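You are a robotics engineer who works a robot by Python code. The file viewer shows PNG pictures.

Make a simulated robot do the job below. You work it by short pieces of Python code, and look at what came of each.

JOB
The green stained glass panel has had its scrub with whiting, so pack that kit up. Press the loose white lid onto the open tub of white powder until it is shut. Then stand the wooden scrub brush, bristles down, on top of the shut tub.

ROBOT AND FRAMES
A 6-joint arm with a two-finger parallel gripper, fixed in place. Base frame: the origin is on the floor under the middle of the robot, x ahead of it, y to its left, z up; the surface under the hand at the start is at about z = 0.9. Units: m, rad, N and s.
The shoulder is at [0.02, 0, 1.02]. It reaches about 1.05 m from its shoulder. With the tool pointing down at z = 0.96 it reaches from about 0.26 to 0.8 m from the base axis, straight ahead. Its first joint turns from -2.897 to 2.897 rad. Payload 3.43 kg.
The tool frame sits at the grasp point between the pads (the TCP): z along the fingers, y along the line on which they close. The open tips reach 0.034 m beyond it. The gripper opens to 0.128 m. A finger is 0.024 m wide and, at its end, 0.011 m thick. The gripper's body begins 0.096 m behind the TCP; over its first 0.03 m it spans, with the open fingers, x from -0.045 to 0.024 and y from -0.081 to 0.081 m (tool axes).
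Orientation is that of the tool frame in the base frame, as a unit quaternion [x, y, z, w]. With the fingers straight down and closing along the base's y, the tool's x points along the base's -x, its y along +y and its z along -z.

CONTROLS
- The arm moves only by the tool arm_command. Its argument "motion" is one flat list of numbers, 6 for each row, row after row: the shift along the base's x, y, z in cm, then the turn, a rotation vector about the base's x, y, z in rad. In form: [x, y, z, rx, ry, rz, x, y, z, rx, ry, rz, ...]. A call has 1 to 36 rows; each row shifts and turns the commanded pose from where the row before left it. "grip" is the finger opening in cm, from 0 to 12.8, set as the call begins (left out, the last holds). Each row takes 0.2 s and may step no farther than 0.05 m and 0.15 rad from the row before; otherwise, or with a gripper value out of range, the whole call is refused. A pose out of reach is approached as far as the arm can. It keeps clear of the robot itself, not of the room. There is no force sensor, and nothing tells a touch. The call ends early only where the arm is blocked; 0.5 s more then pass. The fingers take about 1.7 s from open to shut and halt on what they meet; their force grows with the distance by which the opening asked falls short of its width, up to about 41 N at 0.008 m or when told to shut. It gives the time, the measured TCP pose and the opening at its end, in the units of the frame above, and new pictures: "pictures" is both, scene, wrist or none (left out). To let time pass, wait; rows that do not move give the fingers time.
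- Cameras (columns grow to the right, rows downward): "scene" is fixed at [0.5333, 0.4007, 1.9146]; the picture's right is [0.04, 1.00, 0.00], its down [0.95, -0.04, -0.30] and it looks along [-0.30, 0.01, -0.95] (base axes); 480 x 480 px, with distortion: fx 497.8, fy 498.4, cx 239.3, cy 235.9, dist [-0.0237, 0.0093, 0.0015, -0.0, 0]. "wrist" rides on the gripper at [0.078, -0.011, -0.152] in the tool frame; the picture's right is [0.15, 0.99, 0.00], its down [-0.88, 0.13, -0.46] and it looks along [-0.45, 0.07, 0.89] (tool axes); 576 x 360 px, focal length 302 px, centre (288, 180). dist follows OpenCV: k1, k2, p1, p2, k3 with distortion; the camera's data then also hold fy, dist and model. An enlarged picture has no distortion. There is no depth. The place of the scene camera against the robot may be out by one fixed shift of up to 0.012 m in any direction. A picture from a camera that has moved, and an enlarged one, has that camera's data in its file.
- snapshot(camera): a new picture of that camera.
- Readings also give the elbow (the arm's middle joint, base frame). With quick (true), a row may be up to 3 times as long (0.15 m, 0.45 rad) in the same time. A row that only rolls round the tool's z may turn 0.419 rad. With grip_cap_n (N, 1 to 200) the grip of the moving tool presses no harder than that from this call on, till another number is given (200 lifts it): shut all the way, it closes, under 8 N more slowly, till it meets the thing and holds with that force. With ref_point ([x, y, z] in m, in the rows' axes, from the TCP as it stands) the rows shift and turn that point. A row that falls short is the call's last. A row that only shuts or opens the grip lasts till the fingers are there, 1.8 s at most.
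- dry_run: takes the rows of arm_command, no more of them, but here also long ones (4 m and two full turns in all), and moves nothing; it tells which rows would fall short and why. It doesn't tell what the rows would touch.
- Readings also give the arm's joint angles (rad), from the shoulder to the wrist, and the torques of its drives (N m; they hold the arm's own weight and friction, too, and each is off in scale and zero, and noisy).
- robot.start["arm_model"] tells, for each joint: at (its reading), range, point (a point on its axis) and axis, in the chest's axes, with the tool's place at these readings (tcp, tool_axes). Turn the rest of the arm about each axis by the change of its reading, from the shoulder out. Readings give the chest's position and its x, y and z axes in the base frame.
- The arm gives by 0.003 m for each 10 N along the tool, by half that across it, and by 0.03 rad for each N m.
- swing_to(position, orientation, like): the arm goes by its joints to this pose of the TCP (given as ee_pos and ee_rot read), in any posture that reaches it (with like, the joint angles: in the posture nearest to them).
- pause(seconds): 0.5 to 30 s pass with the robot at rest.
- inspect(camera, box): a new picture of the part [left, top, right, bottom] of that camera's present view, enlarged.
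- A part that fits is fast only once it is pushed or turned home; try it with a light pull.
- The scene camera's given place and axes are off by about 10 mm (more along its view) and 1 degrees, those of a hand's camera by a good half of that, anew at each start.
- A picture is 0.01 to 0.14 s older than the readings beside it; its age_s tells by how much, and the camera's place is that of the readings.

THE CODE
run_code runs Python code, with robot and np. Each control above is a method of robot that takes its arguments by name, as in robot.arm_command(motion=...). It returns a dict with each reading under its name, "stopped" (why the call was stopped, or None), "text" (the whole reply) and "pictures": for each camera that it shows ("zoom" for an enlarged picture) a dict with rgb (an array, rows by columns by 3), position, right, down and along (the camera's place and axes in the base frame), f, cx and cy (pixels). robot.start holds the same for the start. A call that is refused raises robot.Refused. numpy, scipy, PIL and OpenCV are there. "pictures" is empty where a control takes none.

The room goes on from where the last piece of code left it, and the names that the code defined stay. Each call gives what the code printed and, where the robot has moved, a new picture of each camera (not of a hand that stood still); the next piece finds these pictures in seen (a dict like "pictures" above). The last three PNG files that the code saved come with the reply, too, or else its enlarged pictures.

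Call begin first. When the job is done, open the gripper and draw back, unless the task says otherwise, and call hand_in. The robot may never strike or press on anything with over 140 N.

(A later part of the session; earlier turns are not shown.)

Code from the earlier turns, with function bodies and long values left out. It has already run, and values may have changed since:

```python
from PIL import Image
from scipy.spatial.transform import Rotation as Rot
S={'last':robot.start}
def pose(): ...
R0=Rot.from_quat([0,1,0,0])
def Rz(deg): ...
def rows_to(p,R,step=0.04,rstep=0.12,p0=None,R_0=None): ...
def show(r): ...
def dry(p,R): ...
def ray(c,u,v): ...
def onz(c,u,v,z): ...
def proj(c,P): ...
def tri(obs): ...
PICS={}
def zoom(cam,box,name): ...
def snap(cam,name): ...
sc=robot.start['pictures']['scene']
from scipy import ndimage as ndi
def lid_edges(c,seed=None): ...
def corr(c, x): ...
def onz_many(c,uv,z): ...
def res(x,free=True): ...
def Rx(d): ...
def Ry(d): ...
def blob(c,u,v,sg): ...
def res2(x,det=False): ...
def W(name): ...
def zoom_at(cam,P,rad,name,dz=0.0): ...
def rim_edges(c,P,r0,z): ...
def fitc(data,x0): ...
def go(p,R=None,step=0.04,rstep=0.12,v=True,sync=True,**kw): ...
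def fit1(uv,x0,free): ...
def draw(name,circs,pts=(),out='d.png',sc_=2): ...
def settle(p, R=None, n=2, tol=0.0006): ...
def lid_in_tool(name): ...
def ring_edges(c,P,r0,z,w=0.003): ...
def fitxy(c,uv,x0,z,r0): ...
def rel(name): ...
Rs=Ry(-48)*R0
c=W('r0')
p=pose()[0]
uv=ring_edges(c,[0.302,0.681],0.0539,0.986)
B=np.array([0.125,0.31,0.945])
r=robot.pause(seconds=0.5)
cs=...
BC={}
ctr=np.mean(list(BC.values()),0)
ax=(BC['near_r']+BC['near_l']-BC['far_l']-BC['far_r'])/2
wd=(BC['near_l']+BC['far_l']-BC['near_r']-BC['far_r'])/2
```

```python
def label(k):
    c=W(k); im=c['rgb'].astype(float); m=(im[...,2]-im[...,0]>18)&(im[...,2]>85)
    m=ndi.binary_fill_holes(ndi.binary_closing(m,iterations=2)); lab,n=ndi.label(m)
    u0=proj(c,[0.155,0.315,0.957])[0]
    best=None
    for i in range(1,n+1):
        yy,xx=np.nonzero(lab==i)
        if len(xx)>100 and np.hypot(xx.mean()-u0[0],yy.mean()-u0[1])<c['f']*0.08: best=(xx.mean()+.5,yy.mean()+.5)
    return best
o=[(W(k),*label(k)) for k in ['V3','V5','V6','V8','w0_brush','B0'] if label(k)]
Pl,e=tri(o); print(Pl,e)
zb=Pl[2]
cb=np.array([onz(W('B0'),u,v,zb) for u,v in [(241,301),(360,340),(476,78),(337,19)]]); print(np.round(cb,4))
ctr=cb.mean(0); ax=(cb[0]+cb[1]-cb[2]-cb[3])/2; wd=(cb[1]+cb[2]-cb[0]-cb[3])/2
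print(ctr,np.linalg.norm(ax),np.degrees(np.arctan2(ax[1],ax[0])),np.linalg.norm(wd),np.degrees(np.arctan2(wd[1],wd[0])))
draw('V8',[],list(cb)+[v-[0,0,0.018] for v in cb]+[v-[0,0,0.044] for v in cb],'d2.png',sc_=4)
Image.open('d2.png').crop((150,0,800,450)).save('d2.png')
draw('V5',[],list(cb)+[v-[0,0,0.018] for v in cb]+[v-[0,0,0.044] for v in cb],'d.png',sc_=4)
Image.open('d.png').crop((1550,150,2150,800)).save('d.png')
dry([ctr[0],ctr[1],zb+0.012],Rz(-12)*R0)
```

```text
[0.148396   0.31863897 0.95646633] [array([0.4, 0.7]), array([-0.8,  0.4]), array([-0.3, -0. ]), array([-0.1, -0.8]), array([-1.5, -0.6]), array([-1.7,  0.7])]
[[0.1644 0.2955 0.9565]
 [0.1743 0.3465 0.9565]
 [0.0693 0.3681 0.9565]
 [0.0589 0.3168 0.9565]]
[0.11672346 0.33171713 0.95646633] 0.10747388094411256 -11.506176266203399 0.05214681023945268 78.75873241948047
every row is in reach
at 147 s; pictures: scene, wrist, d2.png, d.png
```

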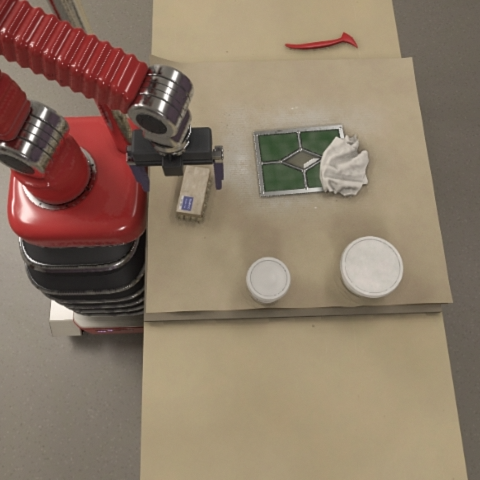

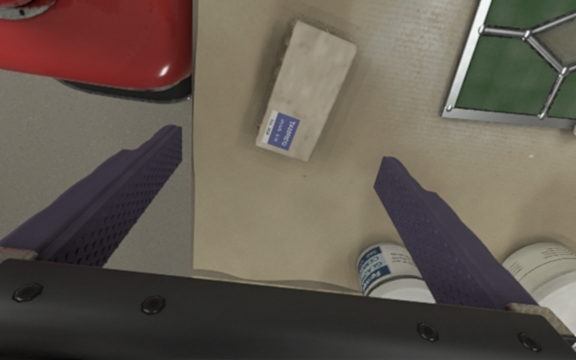

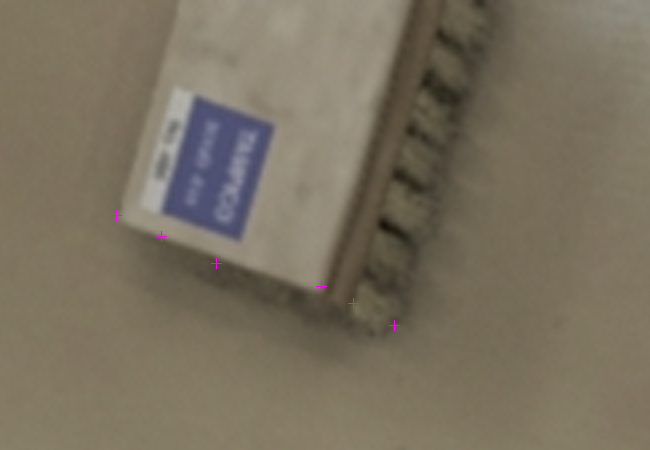

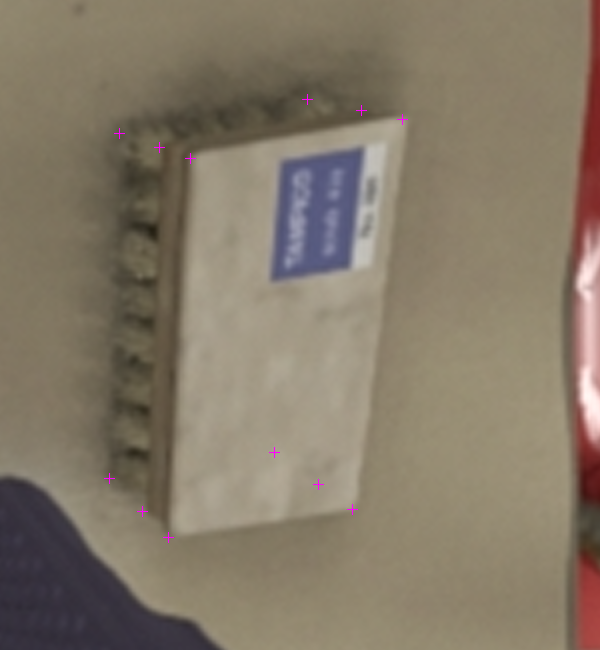

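```python
Rb=Rz(-11.4)*R0
go([0.1172,0.3317,1.02],Rb,step=0.02,grip=8.5)
go([0.1172,0.3317,0.995],Rb,step=0.01)
zoom('wrist',[130,0,450,250],'b1')
p,R=pose(); draw('b1',[],list(cb)+[p+R.apply([x,y,0.034]) for x in (-0.012,0.012) for y in (-0.0425,0.0425)])
```

```text
DEVIATION [0.0011 0.0032 0.0046] [0.    0.    0.001]
time: 148.7
ee_pos: [0.1183, 0.3349, 1.0246]
ee_rot: [0.099, 0.995, 0.0, 0.0]
grip_width: 0.1121
joint angles: [-1.288, -0.173, 0.0, 2.206, 0.0, 1.107, 1.487]
joint torques: [0.72, -7.92, -0.46, -10.75, 0.08, -0.08, -0.12]
elbow: [0.0102, -0.0266, 1.4196]
joints allow a turn about the tool's z of: [1.396, -4.363]
chest position: [0.0001, -0.0, 1.0185]
chest axes: [[1.0, 0.0, 0.0], [0.0, 1.0, -0.0001], [0.0, 0.0001, 1.0]]
t 148.7 pos [0.1183, 0.3349, 1.0246] rot [0.099, 0.995, 0.0, 0.0] w 0.1121 stop None
  q [-1.288, -0.173, 0.0, 2.206, 0.0, 1.107, 1.487] tau [0.72, -7.92, -0.46, -10.75, 0.08, -0.08, -0.12]
t 150.1 pos [0.1158, 0.3313, 0.993] rot [0.099, 0.995, 0.0, -0.001] w 0.0848 stop None
  q [-1.286, -0.147, 0.0, 2.264, 0.002, 1.026, 1.485] tau [1.08, -8.43, -0.48, -10.15, 0.14, -0.23, -0.2]
at 150 s; pictures: scene, wrist, b1.png, d.png
```

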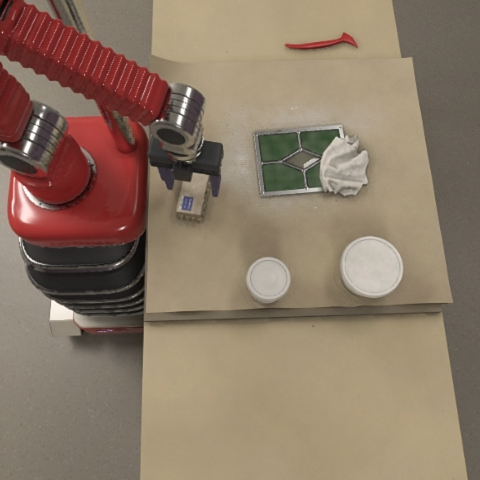

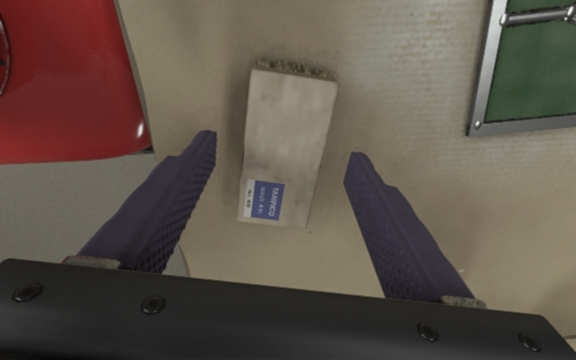

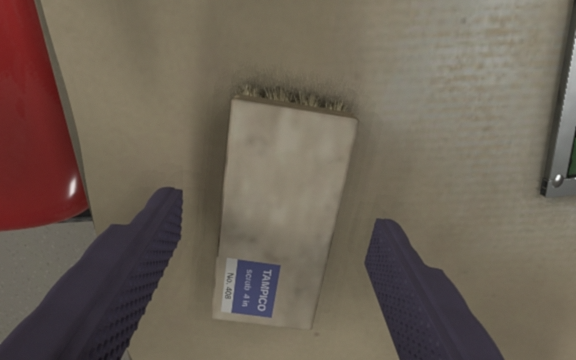

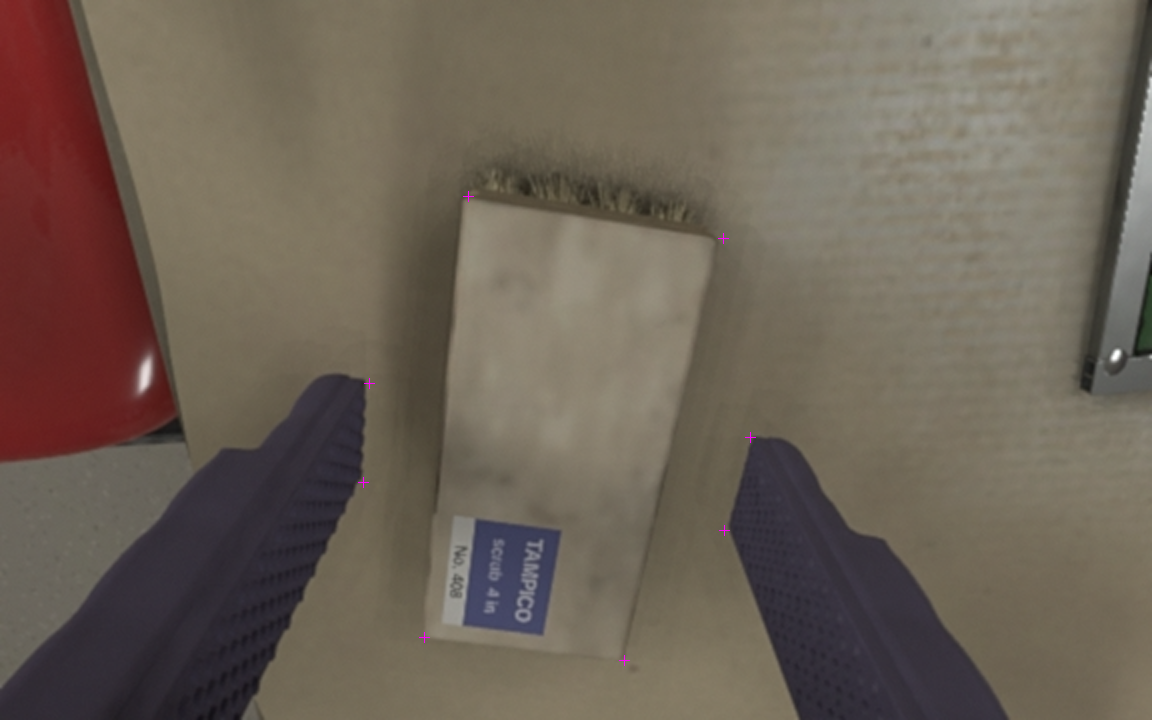

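```python
go([0.1182,0.3317,0.971],Rb,step=0.006,sync=False)
r=robot.arm_command(motion=[0]*6,grip=0,grip_cap_n=20); S['last']=r; show(r)
r=robot.pause(seconds=0.6); S['last']=r; show(r); zg=r['ee_pos'][2]
zoom('wrist',[130,0,450,250],'b2')
go([0.1182,0.3317,1.01],Rb,step=0.008,sync=False)
zoom('wrist',[130,0,450,250],'b3')
```

```text
t 151.5 pos [0.1157, 0.3313, 0.9692] rot [0.099, 0.995, 0.0, -0.001] w 0.0848 stop None
  q [-1.29, -0.113, 0.0, 2.3, 0.002, 0.956, 1.487] tau [0.55, -8.81, -0.48, -9.93, 0.03, -0.23, -0.1]
t 153.4 pos [0.1161, 0.3315, 0.9693] rot [0.099, 0.995, 0.0, -0.001] w 0.0522 stop None
  q [-1.288, -0.112, 0.0, 2.3, 0.002, 0.956, 1.487] tau [0.78, -9.07, -0.41, -9.46, 0.14, -0.27, -0.16]
t 154.0 pos [0.116, 0.3315, 0.9693] rot [0.099, 0.995, 0.0, -0.001] w 0.0522 stop None
  q [-1.288, -0.113, 0.0, 2.3, 0.002, 0.956, 1.487] tau [0.68, -8.76, -0.5, -9.41, 0.1, -0.19, -0.13]
t 155.7 pos [0.1168, 0.331, 1.0072] rot [0.099, 0.995, 0.001, -0.001] w 0.0486 stop None
  q [-1.285, -0.166, 0.0, 2.243, 0.002, 1.065, 1.484] tau [0.09, -7.77, -0.47, -10.64, 0.17, -0.05, -0.1]
at 156 s; pictures: scene, wrist, b2.png, b3.png
```

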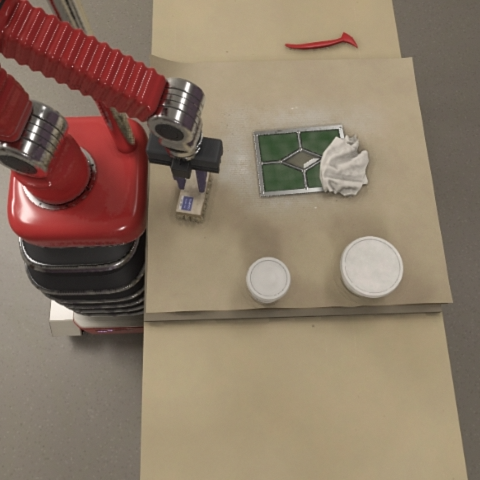

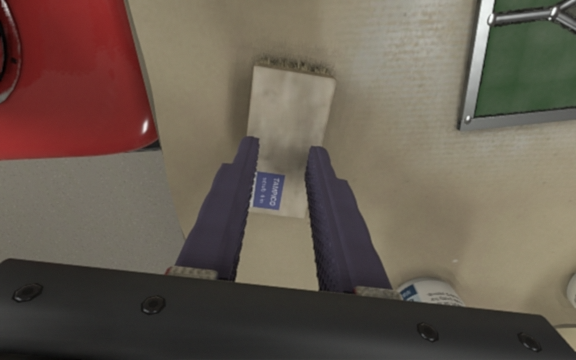

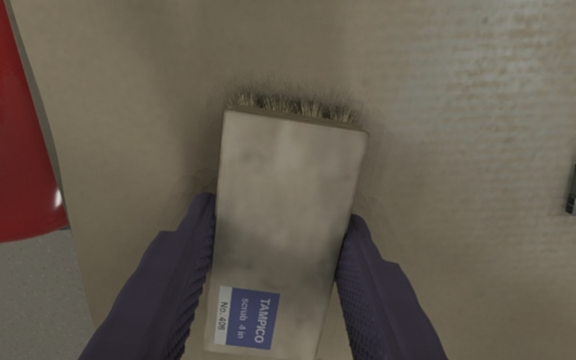

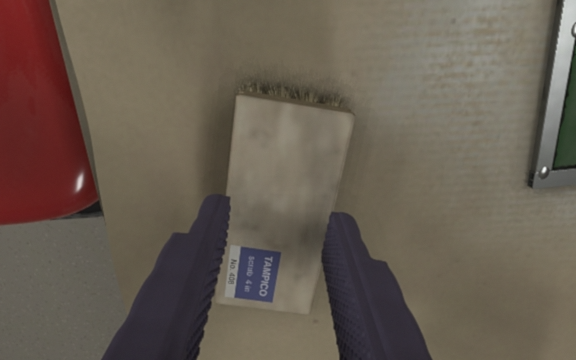

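```python
r=robot.pause(seconds=0.5); S['last']=r; show(r)
for k in ['B0','b1','b2','b3']:
    c=W(k); im=c['rgb'].astype(float); m=(im[...,2]-im[...,0]>22)&(im[...,2]>90)
    m=ndi.binary_fill_holes(ndi.binary_closing(m,iterations=2)); lab,n=ndi.label(m); i=np.argmax(np.bincount(lab.ravel())[1:])+1
    yy,xx=np.nonzero(lab==i); P=onz_many(c,np.stack([xx+.5,yy+.5],1),zb); print(k,np.round(P.mean(0),4),np.round(P.std(0),4),PICS[k]['ee'][0])
p,q=PICS['b2']['ee']; R=Rot.from_quat(q)
draw('b2',[],list(cb)+[p+R.apply([x,y,z]) for x in (-0.012,0.012) for y in (-0.0261,0.0261) for z in (0.034,0.013)],sc_=2)
zoom('scene',[160,150,240,230],'s3')
```

```text
t 158.0 pos [0.1166, 0.3309, 1.0072] rot [0.099, 0.995, 0.001, -0.001] w 0.0002 stop None
  q [-1.286, -0.166, 0.0, 2.243, 0.002, 1.065, 1.485] tau [1.13, -8.19, -0.54, -10.25, 0.13, -0.23, -0.19]
B0 [0.1481 0.3193 0.9565] [0.0084 0.0057 0.    ] [0.1409 0.3165 1.0676]
b1 [0.1511 0.3163 0.9565] [0.0071 0.0052 0.    ] [0.1158 0.3313 0.993 ]
b2 [0.1564 0.3141 0.9565] [0.0045 0.0045 0.    ] [0.116  0.3315 0.9693]
b3 [0.1524 0.3155 0.9565] [0.0072 0.0048 0.    ] [0.1168 0.331  1.0072]
at 158 s; pictures: scene, wrist, d.png, s3.png
```

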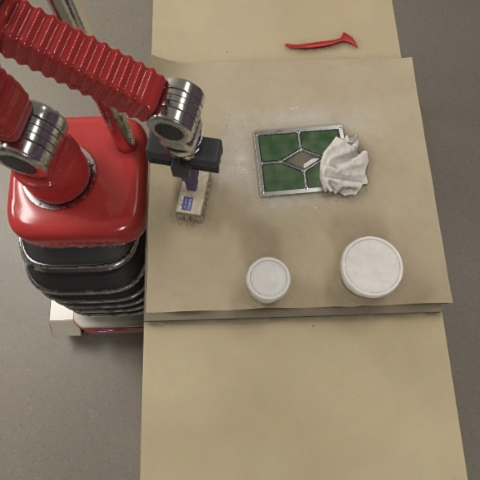

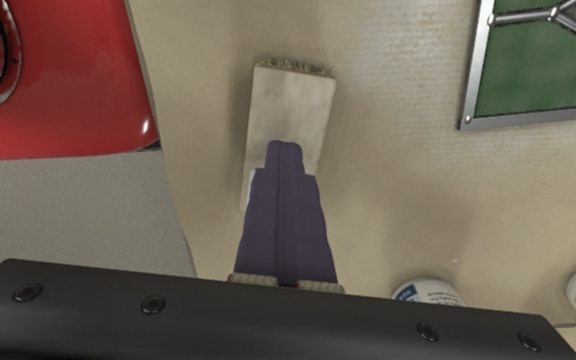

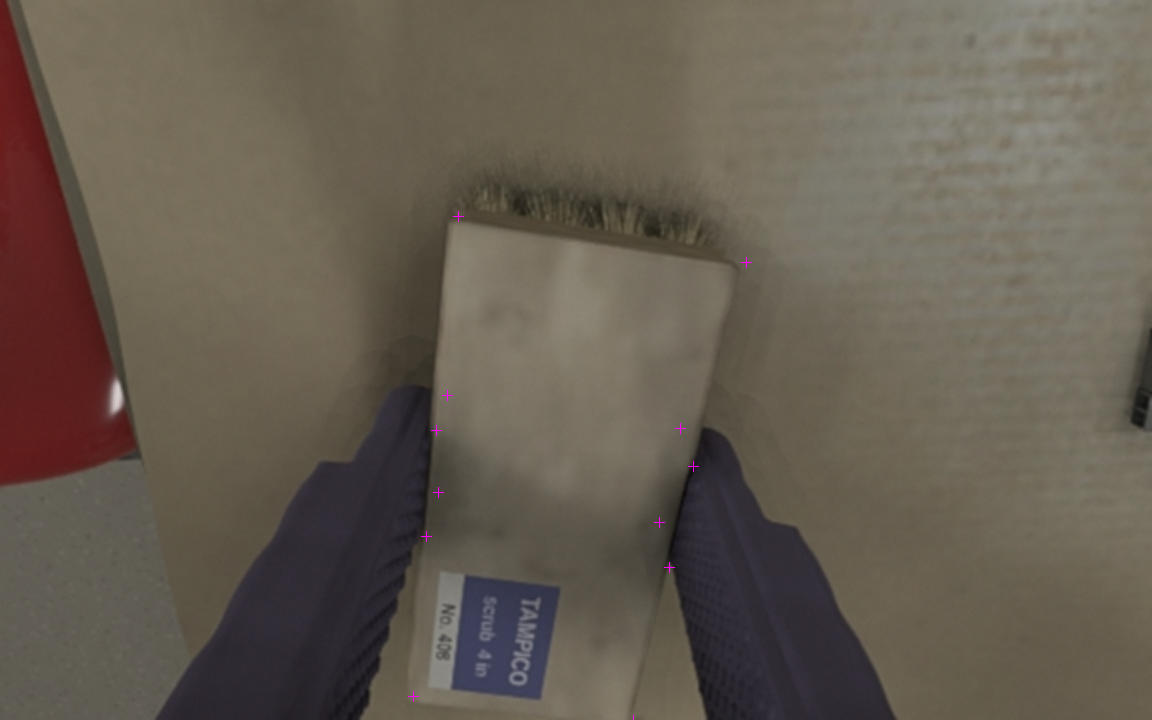

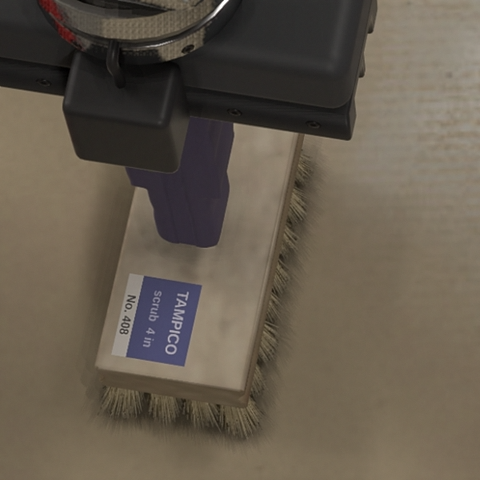

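```python
r=robot.arm_command(motion=[0]*6,grip=8.5); S['last']=r; show(r)
r=robot.pause(seconds=0.5); S['last']=r; show(r)
zoom('wrist',[130,0,450,250],'b4')
p,R=pose(); draw('b4',[],list(cb)+[p+R.apply([x,y,0.034]) for x in (-0.012,0.012) for y in (-0.0425,0.0425)])
```

```text
t 159.5 pos [0.117, 0.3311, 1.0071] rot [0.1, 0.995, 0.001, -0.001] w 0.0846 stop None
  q [-1.285, -0.164, 0.0, 2.243, 0.002, 1.065, 1.484] tau [0.75, -8.39, -0.52, -10.36, 0.14, -0.16, -0.15]
t 160.0 pos [0.117, 0.331, 1.0071] rot [0.1, 0.995, 0.001, -0.001] w 0.0846 stop None
  q [-1.285, -0.164, 0.0, 2.243, 0.002, 1.065, 1.484] tau [0.67, -8.4, -0.43, -10.38, 0.13, -0.15, -0.12]
at 160 s; pictures: scene, wrist, b4.png, d.png
```

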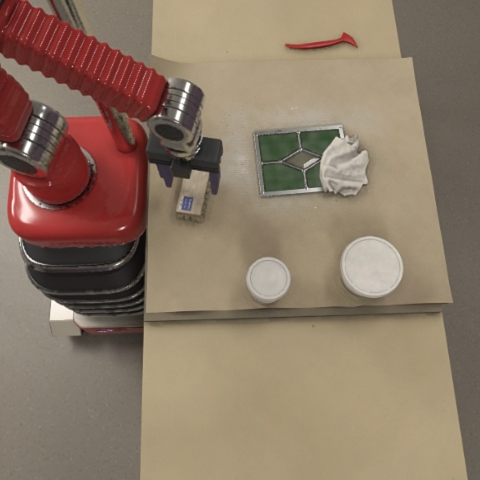

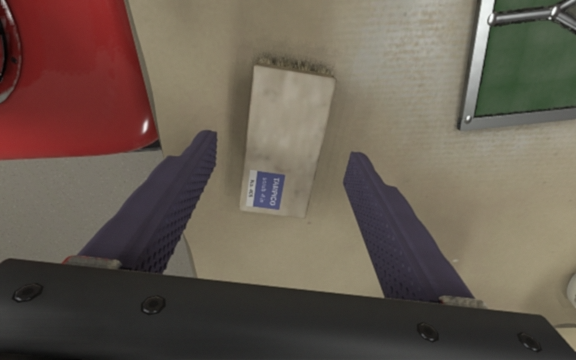

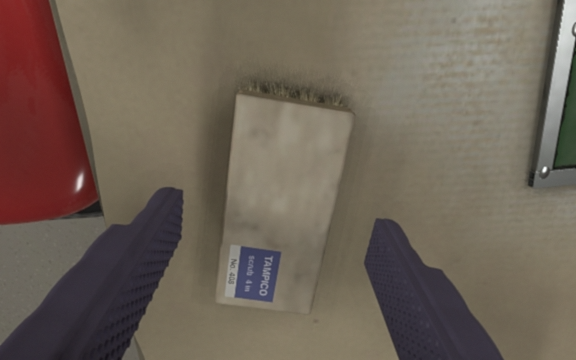

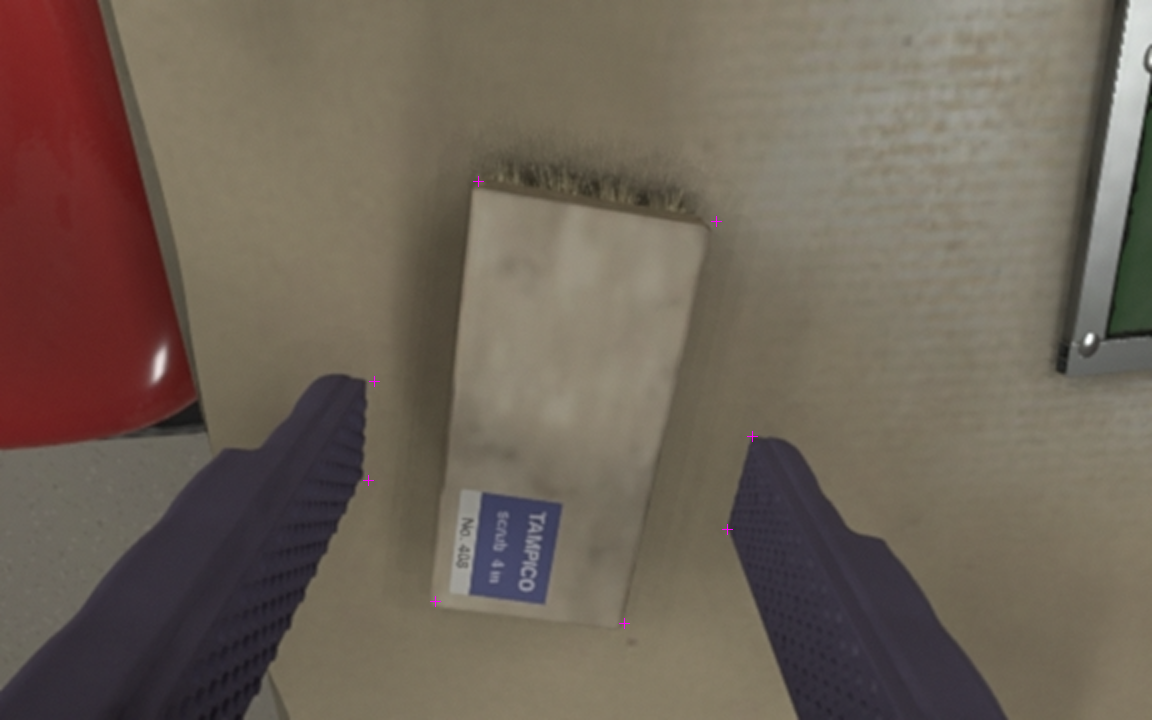

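```python
go([0.1187,0.3312,0.9755],Rb,step=0.006,sync=False)
r=robot.arm_command(motion=[0]*6,grip=0,grip_cap_n=200); S['last']=r; show(r)
r=robot.pause(seconds=1.0); S['last']=r; show(r); zg=r['ee_pos'][2]
a=zoom('wrist',[180,40,400,270],'b5')
go([0.1187,0.3312,0.981],Rb,step=0.002,sync=False)
b=zoom('wrist',[180,40,400,270],'b6')
go([0.1187,0.3312,0.987],Rb,step=0.002,sync=False)
c=zoom('wrist',[180,40,400,270],'b7')
Image.fromarray(np.hstack([a['rgb'],b['rgb'],c['rgb']])).save('m.png')
```

```text
t 161.5 pos [0.1175, 0.3295, 0.9731] rot [0.1, 0.995, 0.001, -0.001] w 0.0846 stop None
  q [-1.283, -0.124, 0.0, 2.297, 0.002, 0.969, 1.482] tau [0.36, -9.67, -0.47, -9.91, 0.06, -0.2, -0.1]
t 163.0 pos [0.1178, 0.3304, 0.9743] rot [0.1, 0.995, 0.001, -0.001] w 0.0519 stop None
  q [-1.281, -0.124, 0.0, 2.295, 0.003, 0.97, 1.48] tau [0.78, -8.13, -0.47, -9.41, 0.09, -0.22, -0.15]
t 164.0 pos [0.1178, 0.3303, 0.9742] rot [0.1, 0.995, 0.001, -0.001] w 0.0519 stop None
  q [-1.281, -0.122, 0.0, 2.295, 0.003, 0.97, 1.48] tau [0.75, -8.58, -0.41, -9.45, 0.09, -0.18, -0.14]
t 165.1 pos [0.118, 0.3304, 0.9777] rot [0.1, 0.995, 0.001, -0.001] w 0.0519 stop None
  q [-1.281, -0.129, 0.0, 2.29, 0.003, 0.981, 1.48] tau [0.41, -9.39, -0.51, -10.45, 0.04, -0.1, -0.08]
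t 166.2 pos [0.1167, 0.3321, 0.9848] rot [0.1, 0.995, 0.001, -0.001] w 0.0519 stop None
  q [-1.283, -0.138, 0.0, 2.278, 0.003, 1.0, 1.482] tau [0.38, -8.54, -0.39, -10.65, 0.07, -0.1, -0.12]
at 166 s; pictures: scene, wrist, b6.png, b7.png, m.png
```

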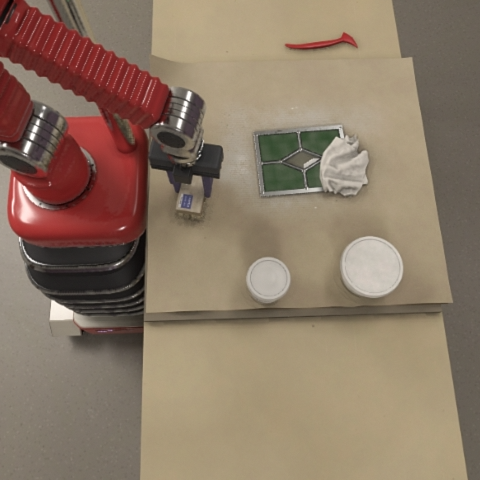

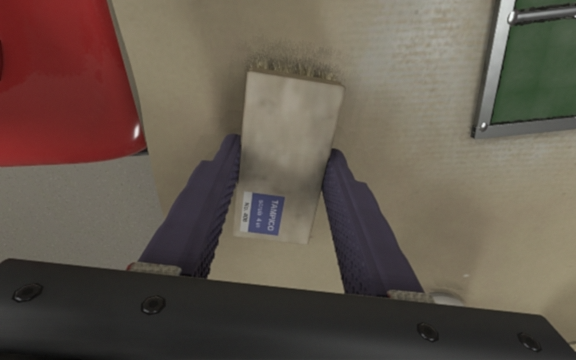

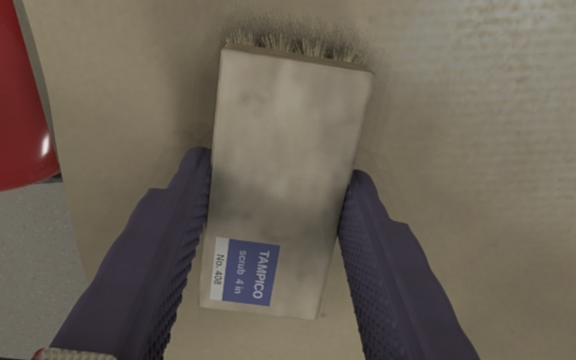

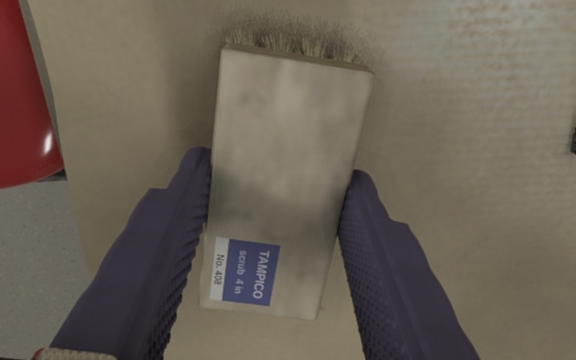

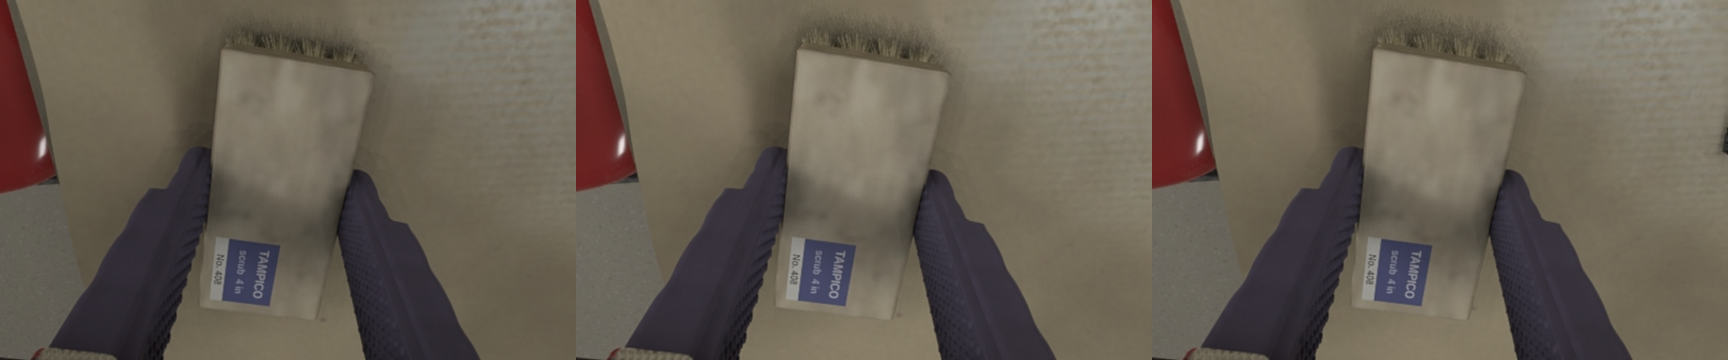

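```python
r=robot.pause(seconds=2.0); S['last']=r; show(r)
a=zoom('wrist',[180,40,400,270],'b8')
go([0.1187,0.3312,1.012],Rb,step=0.005,sync=False)
r=robot.pause(seconds=1.0); S['last']=r; show(r)
b=zoom('wrist',[180,40,400,270],'b9')
Image.fromarray(np.hstack([PICS['b5']['rgb'],a['rgb'],b['rgb']])).save('m.png')
```

```text
t 168.2 pos [0.1167, 0.332, 0.9845] rot [0.1, 0.995, 0.001, -0.001] w 0.0519 stop None
  q [-1.283, -0.136, 0.0, 2.278, 0.003, 1.0, 1.482] tau [0.72, -8.97, -0.48, -10.38, 0.14, -0.15, -0.13]
t 169.7 pos [0.1184, 0.3306, 1.0102] rot [0.1, 0.995, 0.001, -0.001] w 0.0519 stop None
  q [-1.283, -0.169, 0.0, 2.239, 0.002, 1.072, 1.482] tau [0.8, -8.12, -0.37, -10.79, 0.14, -0.11, -0.16]
t 170.7 pos [0.1183, 0.3306, 1.0097] rot [0.1, 0.995, 0.001, -0.001] w 0.0519 stop None
  q [-1.283, -0.169, 0.0, 2.239, 0.002, 1.07, 1.482] tau [0.57, -8.44, -0.38, -10.75, 0.13, -0.18, -0.14]
at 171 s; pictures: scene, wrist, b8.png, b9.png, m.png
```

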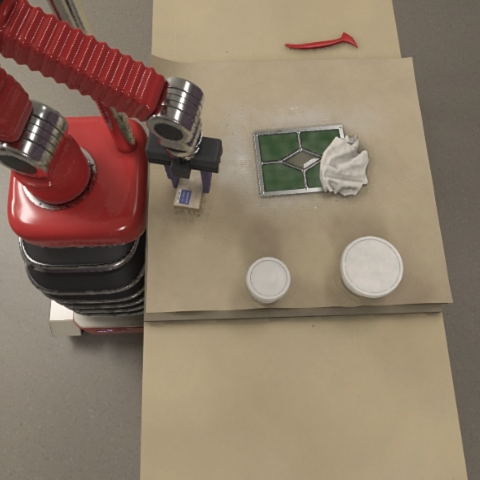

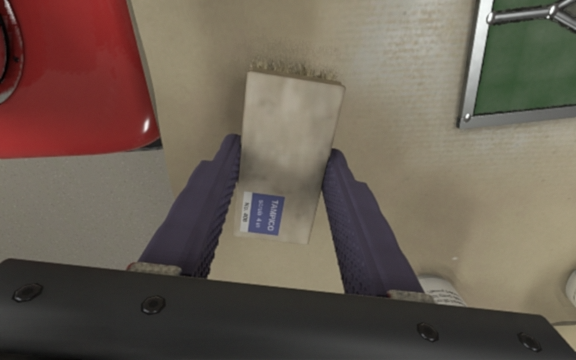

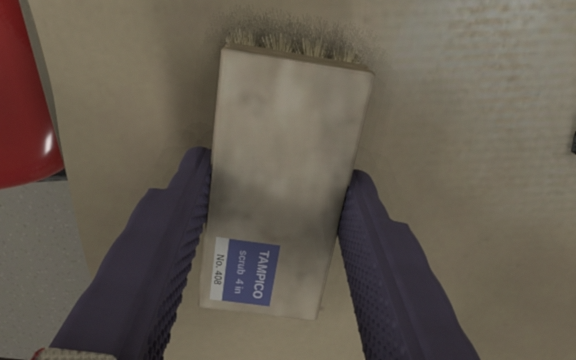

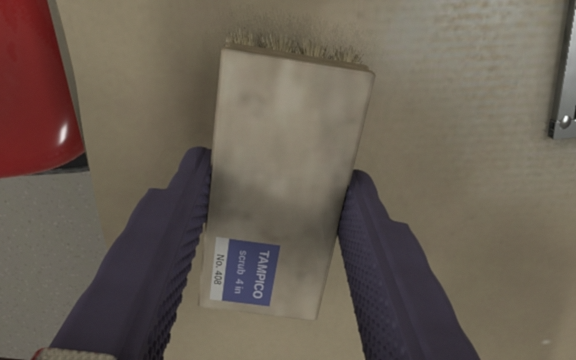

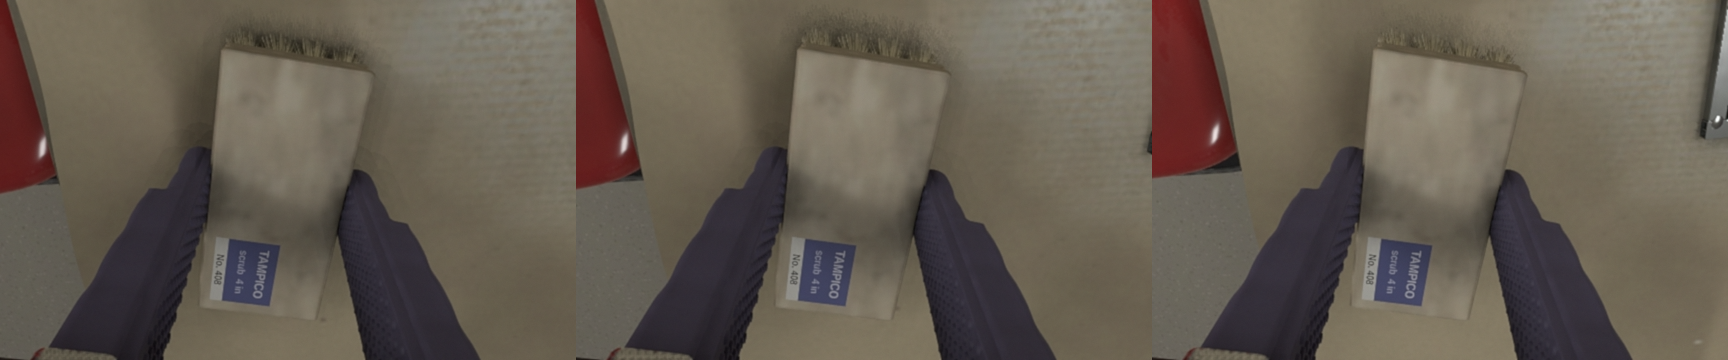

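```python
go([0.195,0.385,1.04],Rb,step=0.015,sync=False)
go([0.225,0.52,1.078],Rb,step=0.015,sync=False)
if S['last']['grip_width']>0.051:
    go([0.302,0.682,1.075],Rb,step=0.015,sync=False)
r=robot.pause(seconds=0.5); S['last']=r; show(r)
zoom('wrist',[180,40,400,270],'b10')
c=W('b10'); p,R=pose()
uv=ring_edges(c,[0.302,0.682],0.0539,0.986,w=0.004); l=fitxy(c,uv,[0.302,0.682],0.986,0.0539); print('lid',l)
zt=p[2]-(zg-zb)
cb2=np.array([onz(c,u,v,zt) for u,v in [(198,307),(317,320),(376,72),(220,45)]]); print('brush',np.round(cb2.mean(0),4),np.linalg.norm(cb2[0]-cb2[3]),np.linalg.norm(cb2[0]-cb2[1]))
draw('b10',[(*l[0],0.986,0.0539)],list(cb2))
```

```text
t 172.6 pos [0.1935, 0.3862, 1.038] rot [0.1, 0.995, 0.001, -0.001] w 0.0519 stop None
  q [-1.148, 0.0, 0.0, 1.993, 0.002, 1.15, 1.347] tau [0.37, -13.37, -0.59, -10.7, 0.06, -0.23, -0.1]
t 175.0 pos [0.223, 0.5198, 1.0754] rot [0.1, 0.995, 0.0, -0.001] w 0.0519 stop None
  q [-1.199, 0.307, 0.0, 1.513, 0.002, 1.323, 1.398] tau [1.14, -21.91, -0.39, -11.16, 0.21, -0.2, -0.18]
t 177.9 pos [0.3018, 0.6813, 1.0729] rot [0.1, 0.995, 0.001, -0.001] w 0.0519 stop None
  q [-1.18, 0.955, 0.0, 0.443, 0.002, 1.744, 1.381] tau [0.43, -33.18, -0.44, -10.83, 0.05, -0.23, -0.12]
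t 178.4 pos [0.3011, 0.6825, 1.0732] rot [0.1, 0.995, 0.001, -0.001] w 0.0519 stop None
  q [-1.18, 0.956, 0.0, 0.442, 0.002, 1.744, 1.381] tau [0.6, -33.77, -0.37, -10.73, 0.14, -0.24, -0.13]
lid (array([0.3018, 0.6814]), 59, 0.14)
brush [0.3003 0.6807 1.0555] 0.10895286275353486 0.052663153063125814
at 178 s; pictures: scene, wrist, b10.png, d.png
```

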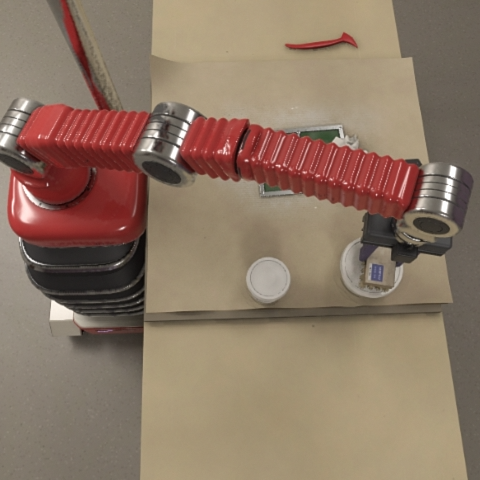

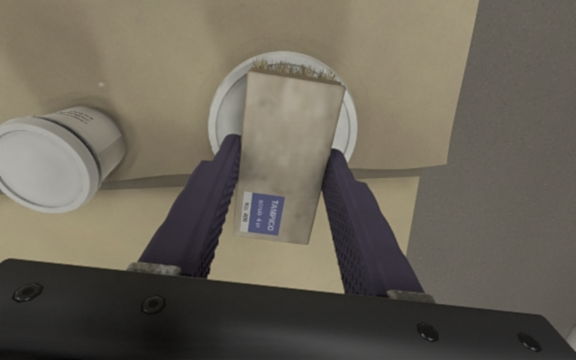

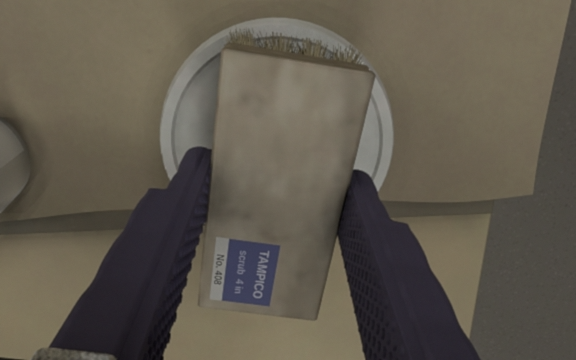

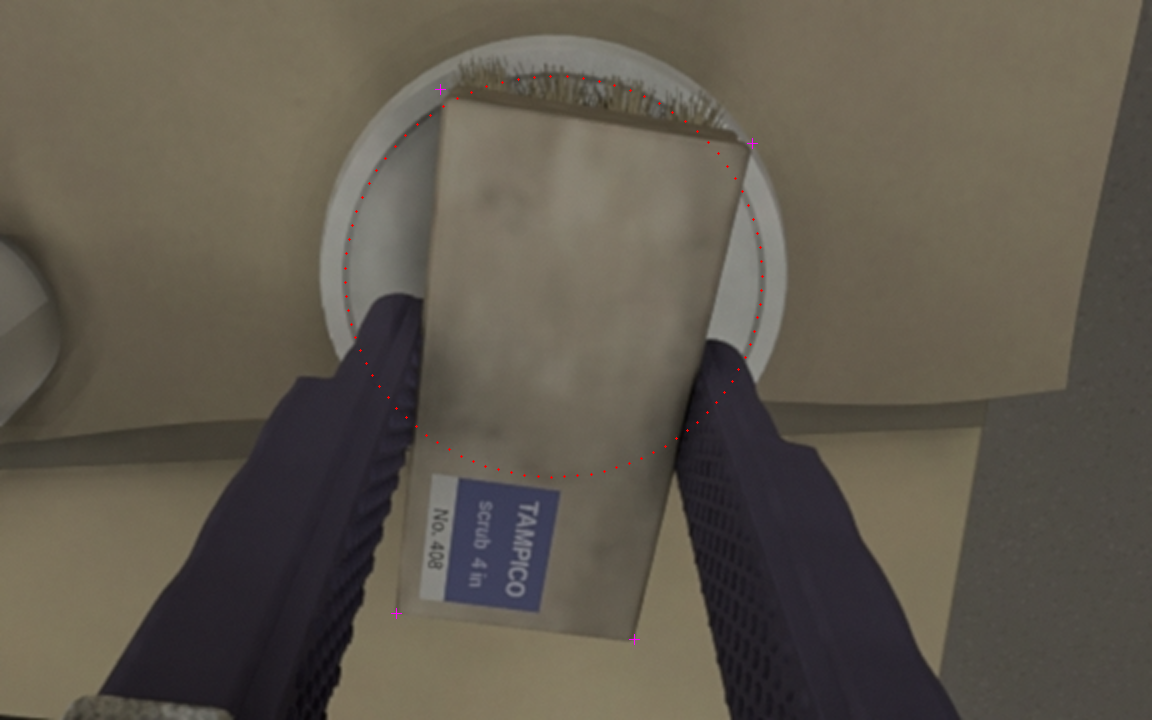

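```python
tx,ty=0.3033,0.6827
go([tx,ty,1.058],Rb,step=0.005,sync=False)
base=S['last']['joint torques']
for z in np.arange(1.055,1.040,-0.002):
    r=go([tx,ty,z],Rb,step=0.002,sync=False)
    if r['joint torques'][1]>-30.3 and r['joint torques'][3]>-10.2: print('touch at',z); break
zoom('wrist',[180,40,400,270],'b11')
```

```text
t 179.5 pos [0.3013, 0.6818, 1.0557] rot [0.1, 0.995, 0.001, -0.001] w 0.0519 stop None
  q [-1.178, 0.93, 0.0, 0.534, 0.002, 1.677, 1.379] tau [0.87, -33.32, -0.47, -10.92, 0.16, -0.24, -0.15]
t 180.1 pos [0.3012, 0.6832, 1.0521] rot [0.1, 0.995, 0.001, -0.001] w 0.0519 stop None
  q [-1.18, 0.927, 0.0, 0.552, 0.002, 1.663, 1.381] tau [0.5, -34.02, -0.5, -11.23, 0.06, -0.23, -0.09]
t 180.7 pos [0.3012, 0.6828, 1.0514] rot [0.1, 0.995, 0.001, -0.001] w 0.0519 stop None
  q [-1.178, 0.922, 0.0, 0.564, 0.002, 1.656, 1.379] tau [0.98, -32.67, -0.54, -11.25, 0.13, -0.05, -0.17]
t 181.3 pos [0.3028, 0.6817, 1.0489] rot [0.101, 0.995, -0.001, -0.001] w 0.0519 stop None
  q [-1.178, 0.915, 0.0, 0.581, 0.002, 1.646, 1.377] tau [1.14, -32.92, -0.44, -11.15, 0.24, -0.17, -0.18]
t 182.0 pos [0.3022, 0.6834, 1.047] rot [0.101, 0.995, 0.0, 0.0] w 0.0519 stop None
  q [-1.18, 0.922, 0.0, 0.569, 0.002, 1.651, 1.381] tau [1.02, -30.16, -0.6, -9.6, 0.3, -0.27, -0.19]
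touch at 1.049
at 182 s; pictures: scene, wrist, b11.png
```

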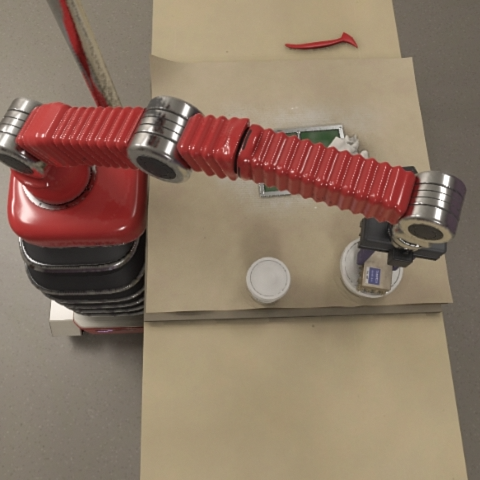

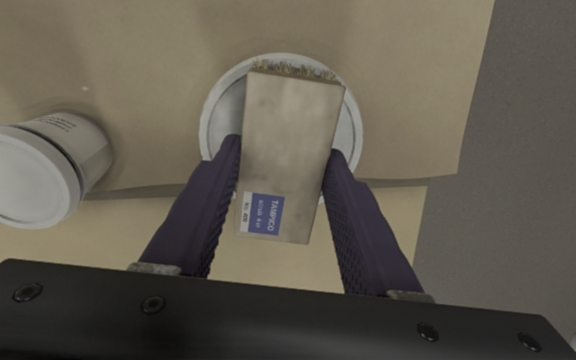

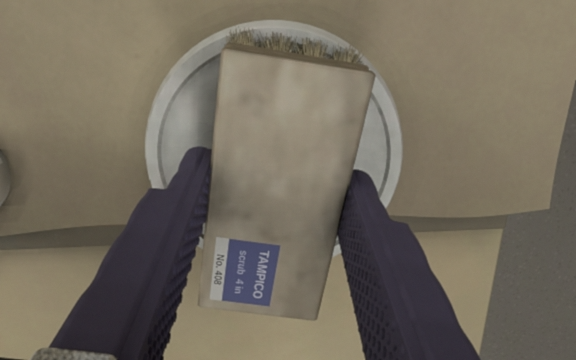

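```python
r=robot.arm_command(motion=[0]*6,grip=9.5); S['last']=r; show(r)
r=robot.pause(seconds=0.5); S['last']=r; show(r)
go([0.3015,0.680,1.085],Rb,step=0.008,sync=False)
zoom('wrist',[180,40,400,270],'e0')
go([0.27,0.65,1.11],Rb,step=0.02,grip=12.8)
go([0.17,0.66,1.11],Ry(-30)*R0,step=0.03)
go([0.15,0.68,1.045],Rs,step=0.02)
zoom_at('wrist',[0.302,0.682,1.035],0.075,'side1',dz=0.125)
draw('side1',[(0.3018,0.6818,0.988,0.0592),(0.3018,0.6818,0.9775,0.0618)])
Image.open('d.png').rotate(180).save('d.png')
zoom('scene',[325,220,420,315],'s4')
```

```text
t 183.2 pos [0.3021, 0.6834, 1.0466] rot [0.101, 0.995, 0.0, 0.0] w 0.0951 stop None
  q [-1.178, 0.923, 0.0, 0.571, 0.002, 1.648, 1.379] tau [0.62, -32.79, -0.39, -10.75, 0.13, -0.15, -0.15]
t 183.7 pos [0.3021, 0.6834, 1.0467] rot [0.101, 0.995, 0.0, 0.0] w 0.0951 stop None
  q [-1.178, 0.923, 0.0, 0.572, 0.002, 1.648, 1.379] tau [0.74, -32.5, -0.53, -11.01, 0.13, -0.17, -0.15]
t 185.2 pos [0.3009, 0.6796, 1.0825] rot [0.101, 0.995, 0.0, 0.0] w 0.0951 stop None
  q [-1.18, 0.963, 0.0, 0.403, 0.002, 1.775, 1.381] tau [0.52, -32.14, -0.37, -10.28, 0.18, -0.25, -0.16]
t 186.3 pos [0.2678, 0.6478, 1.1079] rot [0.101, 0.995, 0.0, 0.0] w 0.1282 stop None
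  q [-1.204, 0.738, 0.0, 0.75, 0.002, 1.653, 1.405] tau [1.08, -29.4, -0.55, -11.05, 0.22, -0.08, -0.16]
t 187.7 pos [0.1681, 0.6595, 1.1085] rot [-0.002, 0.966, 0.0, 0.258] w 0.1282 stop None
  q [-1.534, 0.592, 0.0, 1.082, -0.525, 1.463, 1.59] tau [1.28, -27.87, -0.36, -11.21, -0.44, -0.08, -0.15]
t 188.8 pos [0.1492, 0.6784, 1.0415] rot [0.002, 0.914, -0.003, 0.406] w 0.1282 stop None
  q [-1.655, 0.703, 0.0, 1.183, -0.845, 1.426, 1.864] tau [0.74, -29.71, -0.45, -10.7, -0.7, 0.04, -0.2]
at 189 s; pictures: scene, wrist, side1.png, d.png, s4.png
```

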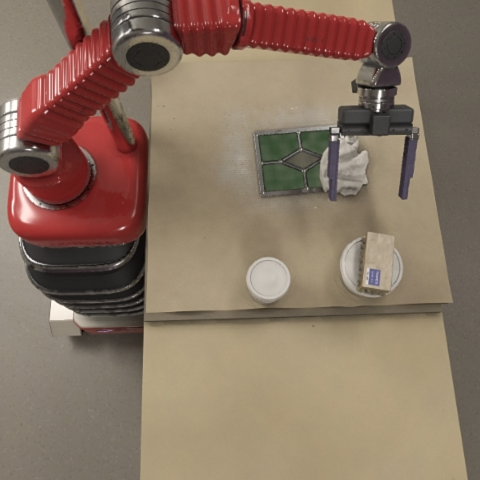

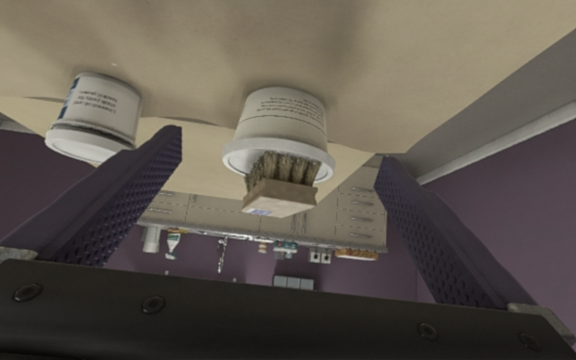

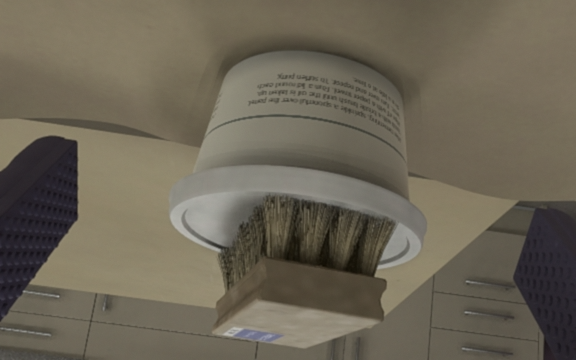

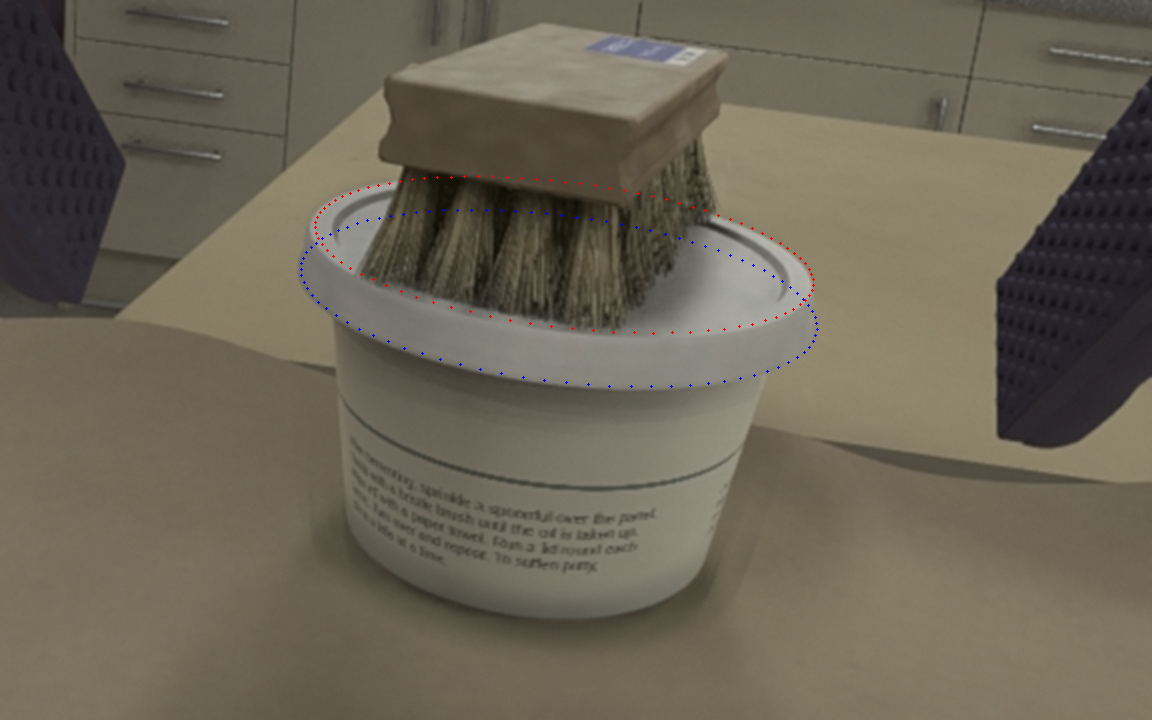

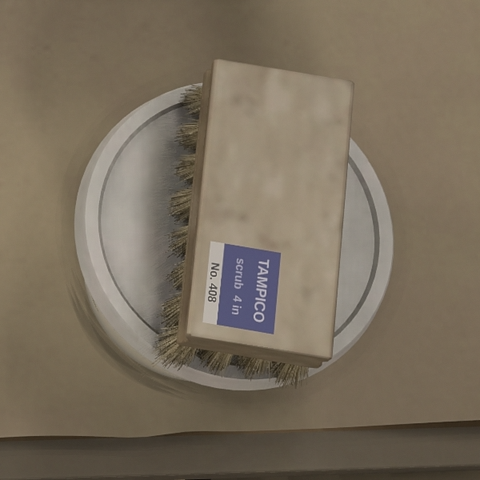

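```python
go([0.14,0.62,1.13],Ry(-30)*R0,step=0.03,v=False)
go([0.15,0.438,1.205],R0,step=0.03)
robot.pause(seconds=3)
c=snap('scene','fin')
Image.fromarray(np.hstack([sc['rgb'],c['rgb']])).resize((1440,720),Image.BICUBIC).save('m.png')
```

```text
DEVIATION [ 0.0013  0.0122 -0.0183] [ 0.003 -0.065  0.005]
time: 189.9
ee_pos: [0.1413, 0.6322, 1.1117]
ee_rot: [-0.002, 0.957, 0.002, 0.29]
grip_width: 0.1282
joint angles: [-1.6, 0.506, 0.0, 1.232, -0.593, 1.442, 1.688]
joint torques: [0.99, -25.11, -0.33, -11.3, -0.51, -0.04, -0.16]
elbow: [0.0135, 0.2285, 1.3487]
out of reach, approached as far as the arm can: row 4 (row 4: the arm would meet the robot's body; short by 0.021 m and 0.07 rad)
joints allow a turn about the tool's z of: [1.222, -4.538]
chest position: [0.0, -0.0, 1.0185]
chest axes: [[1.0, 0.0, 0.0], [0.0, 1.0, -0.0001], [0.0, 0.0001, 1.0]]
DEVIATION [-0.0086  0.1943 -0.0935] [ 0.002 -0.588  0.   ]
time: 190.2
ee_pos: [0.1414, 0.6323, 1.1115]
ee_rot: [0.0, 0.957, 0.001, 0.29]
grip_width: 0.1282
joint angles: [-1.6, 0.508, 0.0, 1.23, -0.593, 1.443, 1.689]
joint torques: [0.46, -24.93, -0.52, -11.33, -0.66, 0.01, -0.1]
elbow: [0.0115, 0.2297, 1.3498]
out of reach, approached as far as the arm can: row 1 (row 1: the arm would meet the robot's body; short by 0.025 m and 0.07 rad)
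joints allow a turn about the tool's z of: [1.222, -4.538]
chest position: [0.0, -0.0, 1.0185]
chest axes: [[1.0, 0.0, 0.0], [0.0, 1.0, -0.0001], [0.0, 0.0001, 1.0]]
t 190.2 pos [0.1414, 0.6323, 1.1115] rot [0.0, 0.957, 0.001, 0.29] w 0.1282 stop None
  q [-1.6, 0.508, 0.0, 1.23, -0.593, 1.443, 1.689] tau [0.46, -24.93, -0.52, -11.33, -0.66, 0.01, -0.1]
at 193 s; pictures: scene, wrist, fin.png, m.png
```

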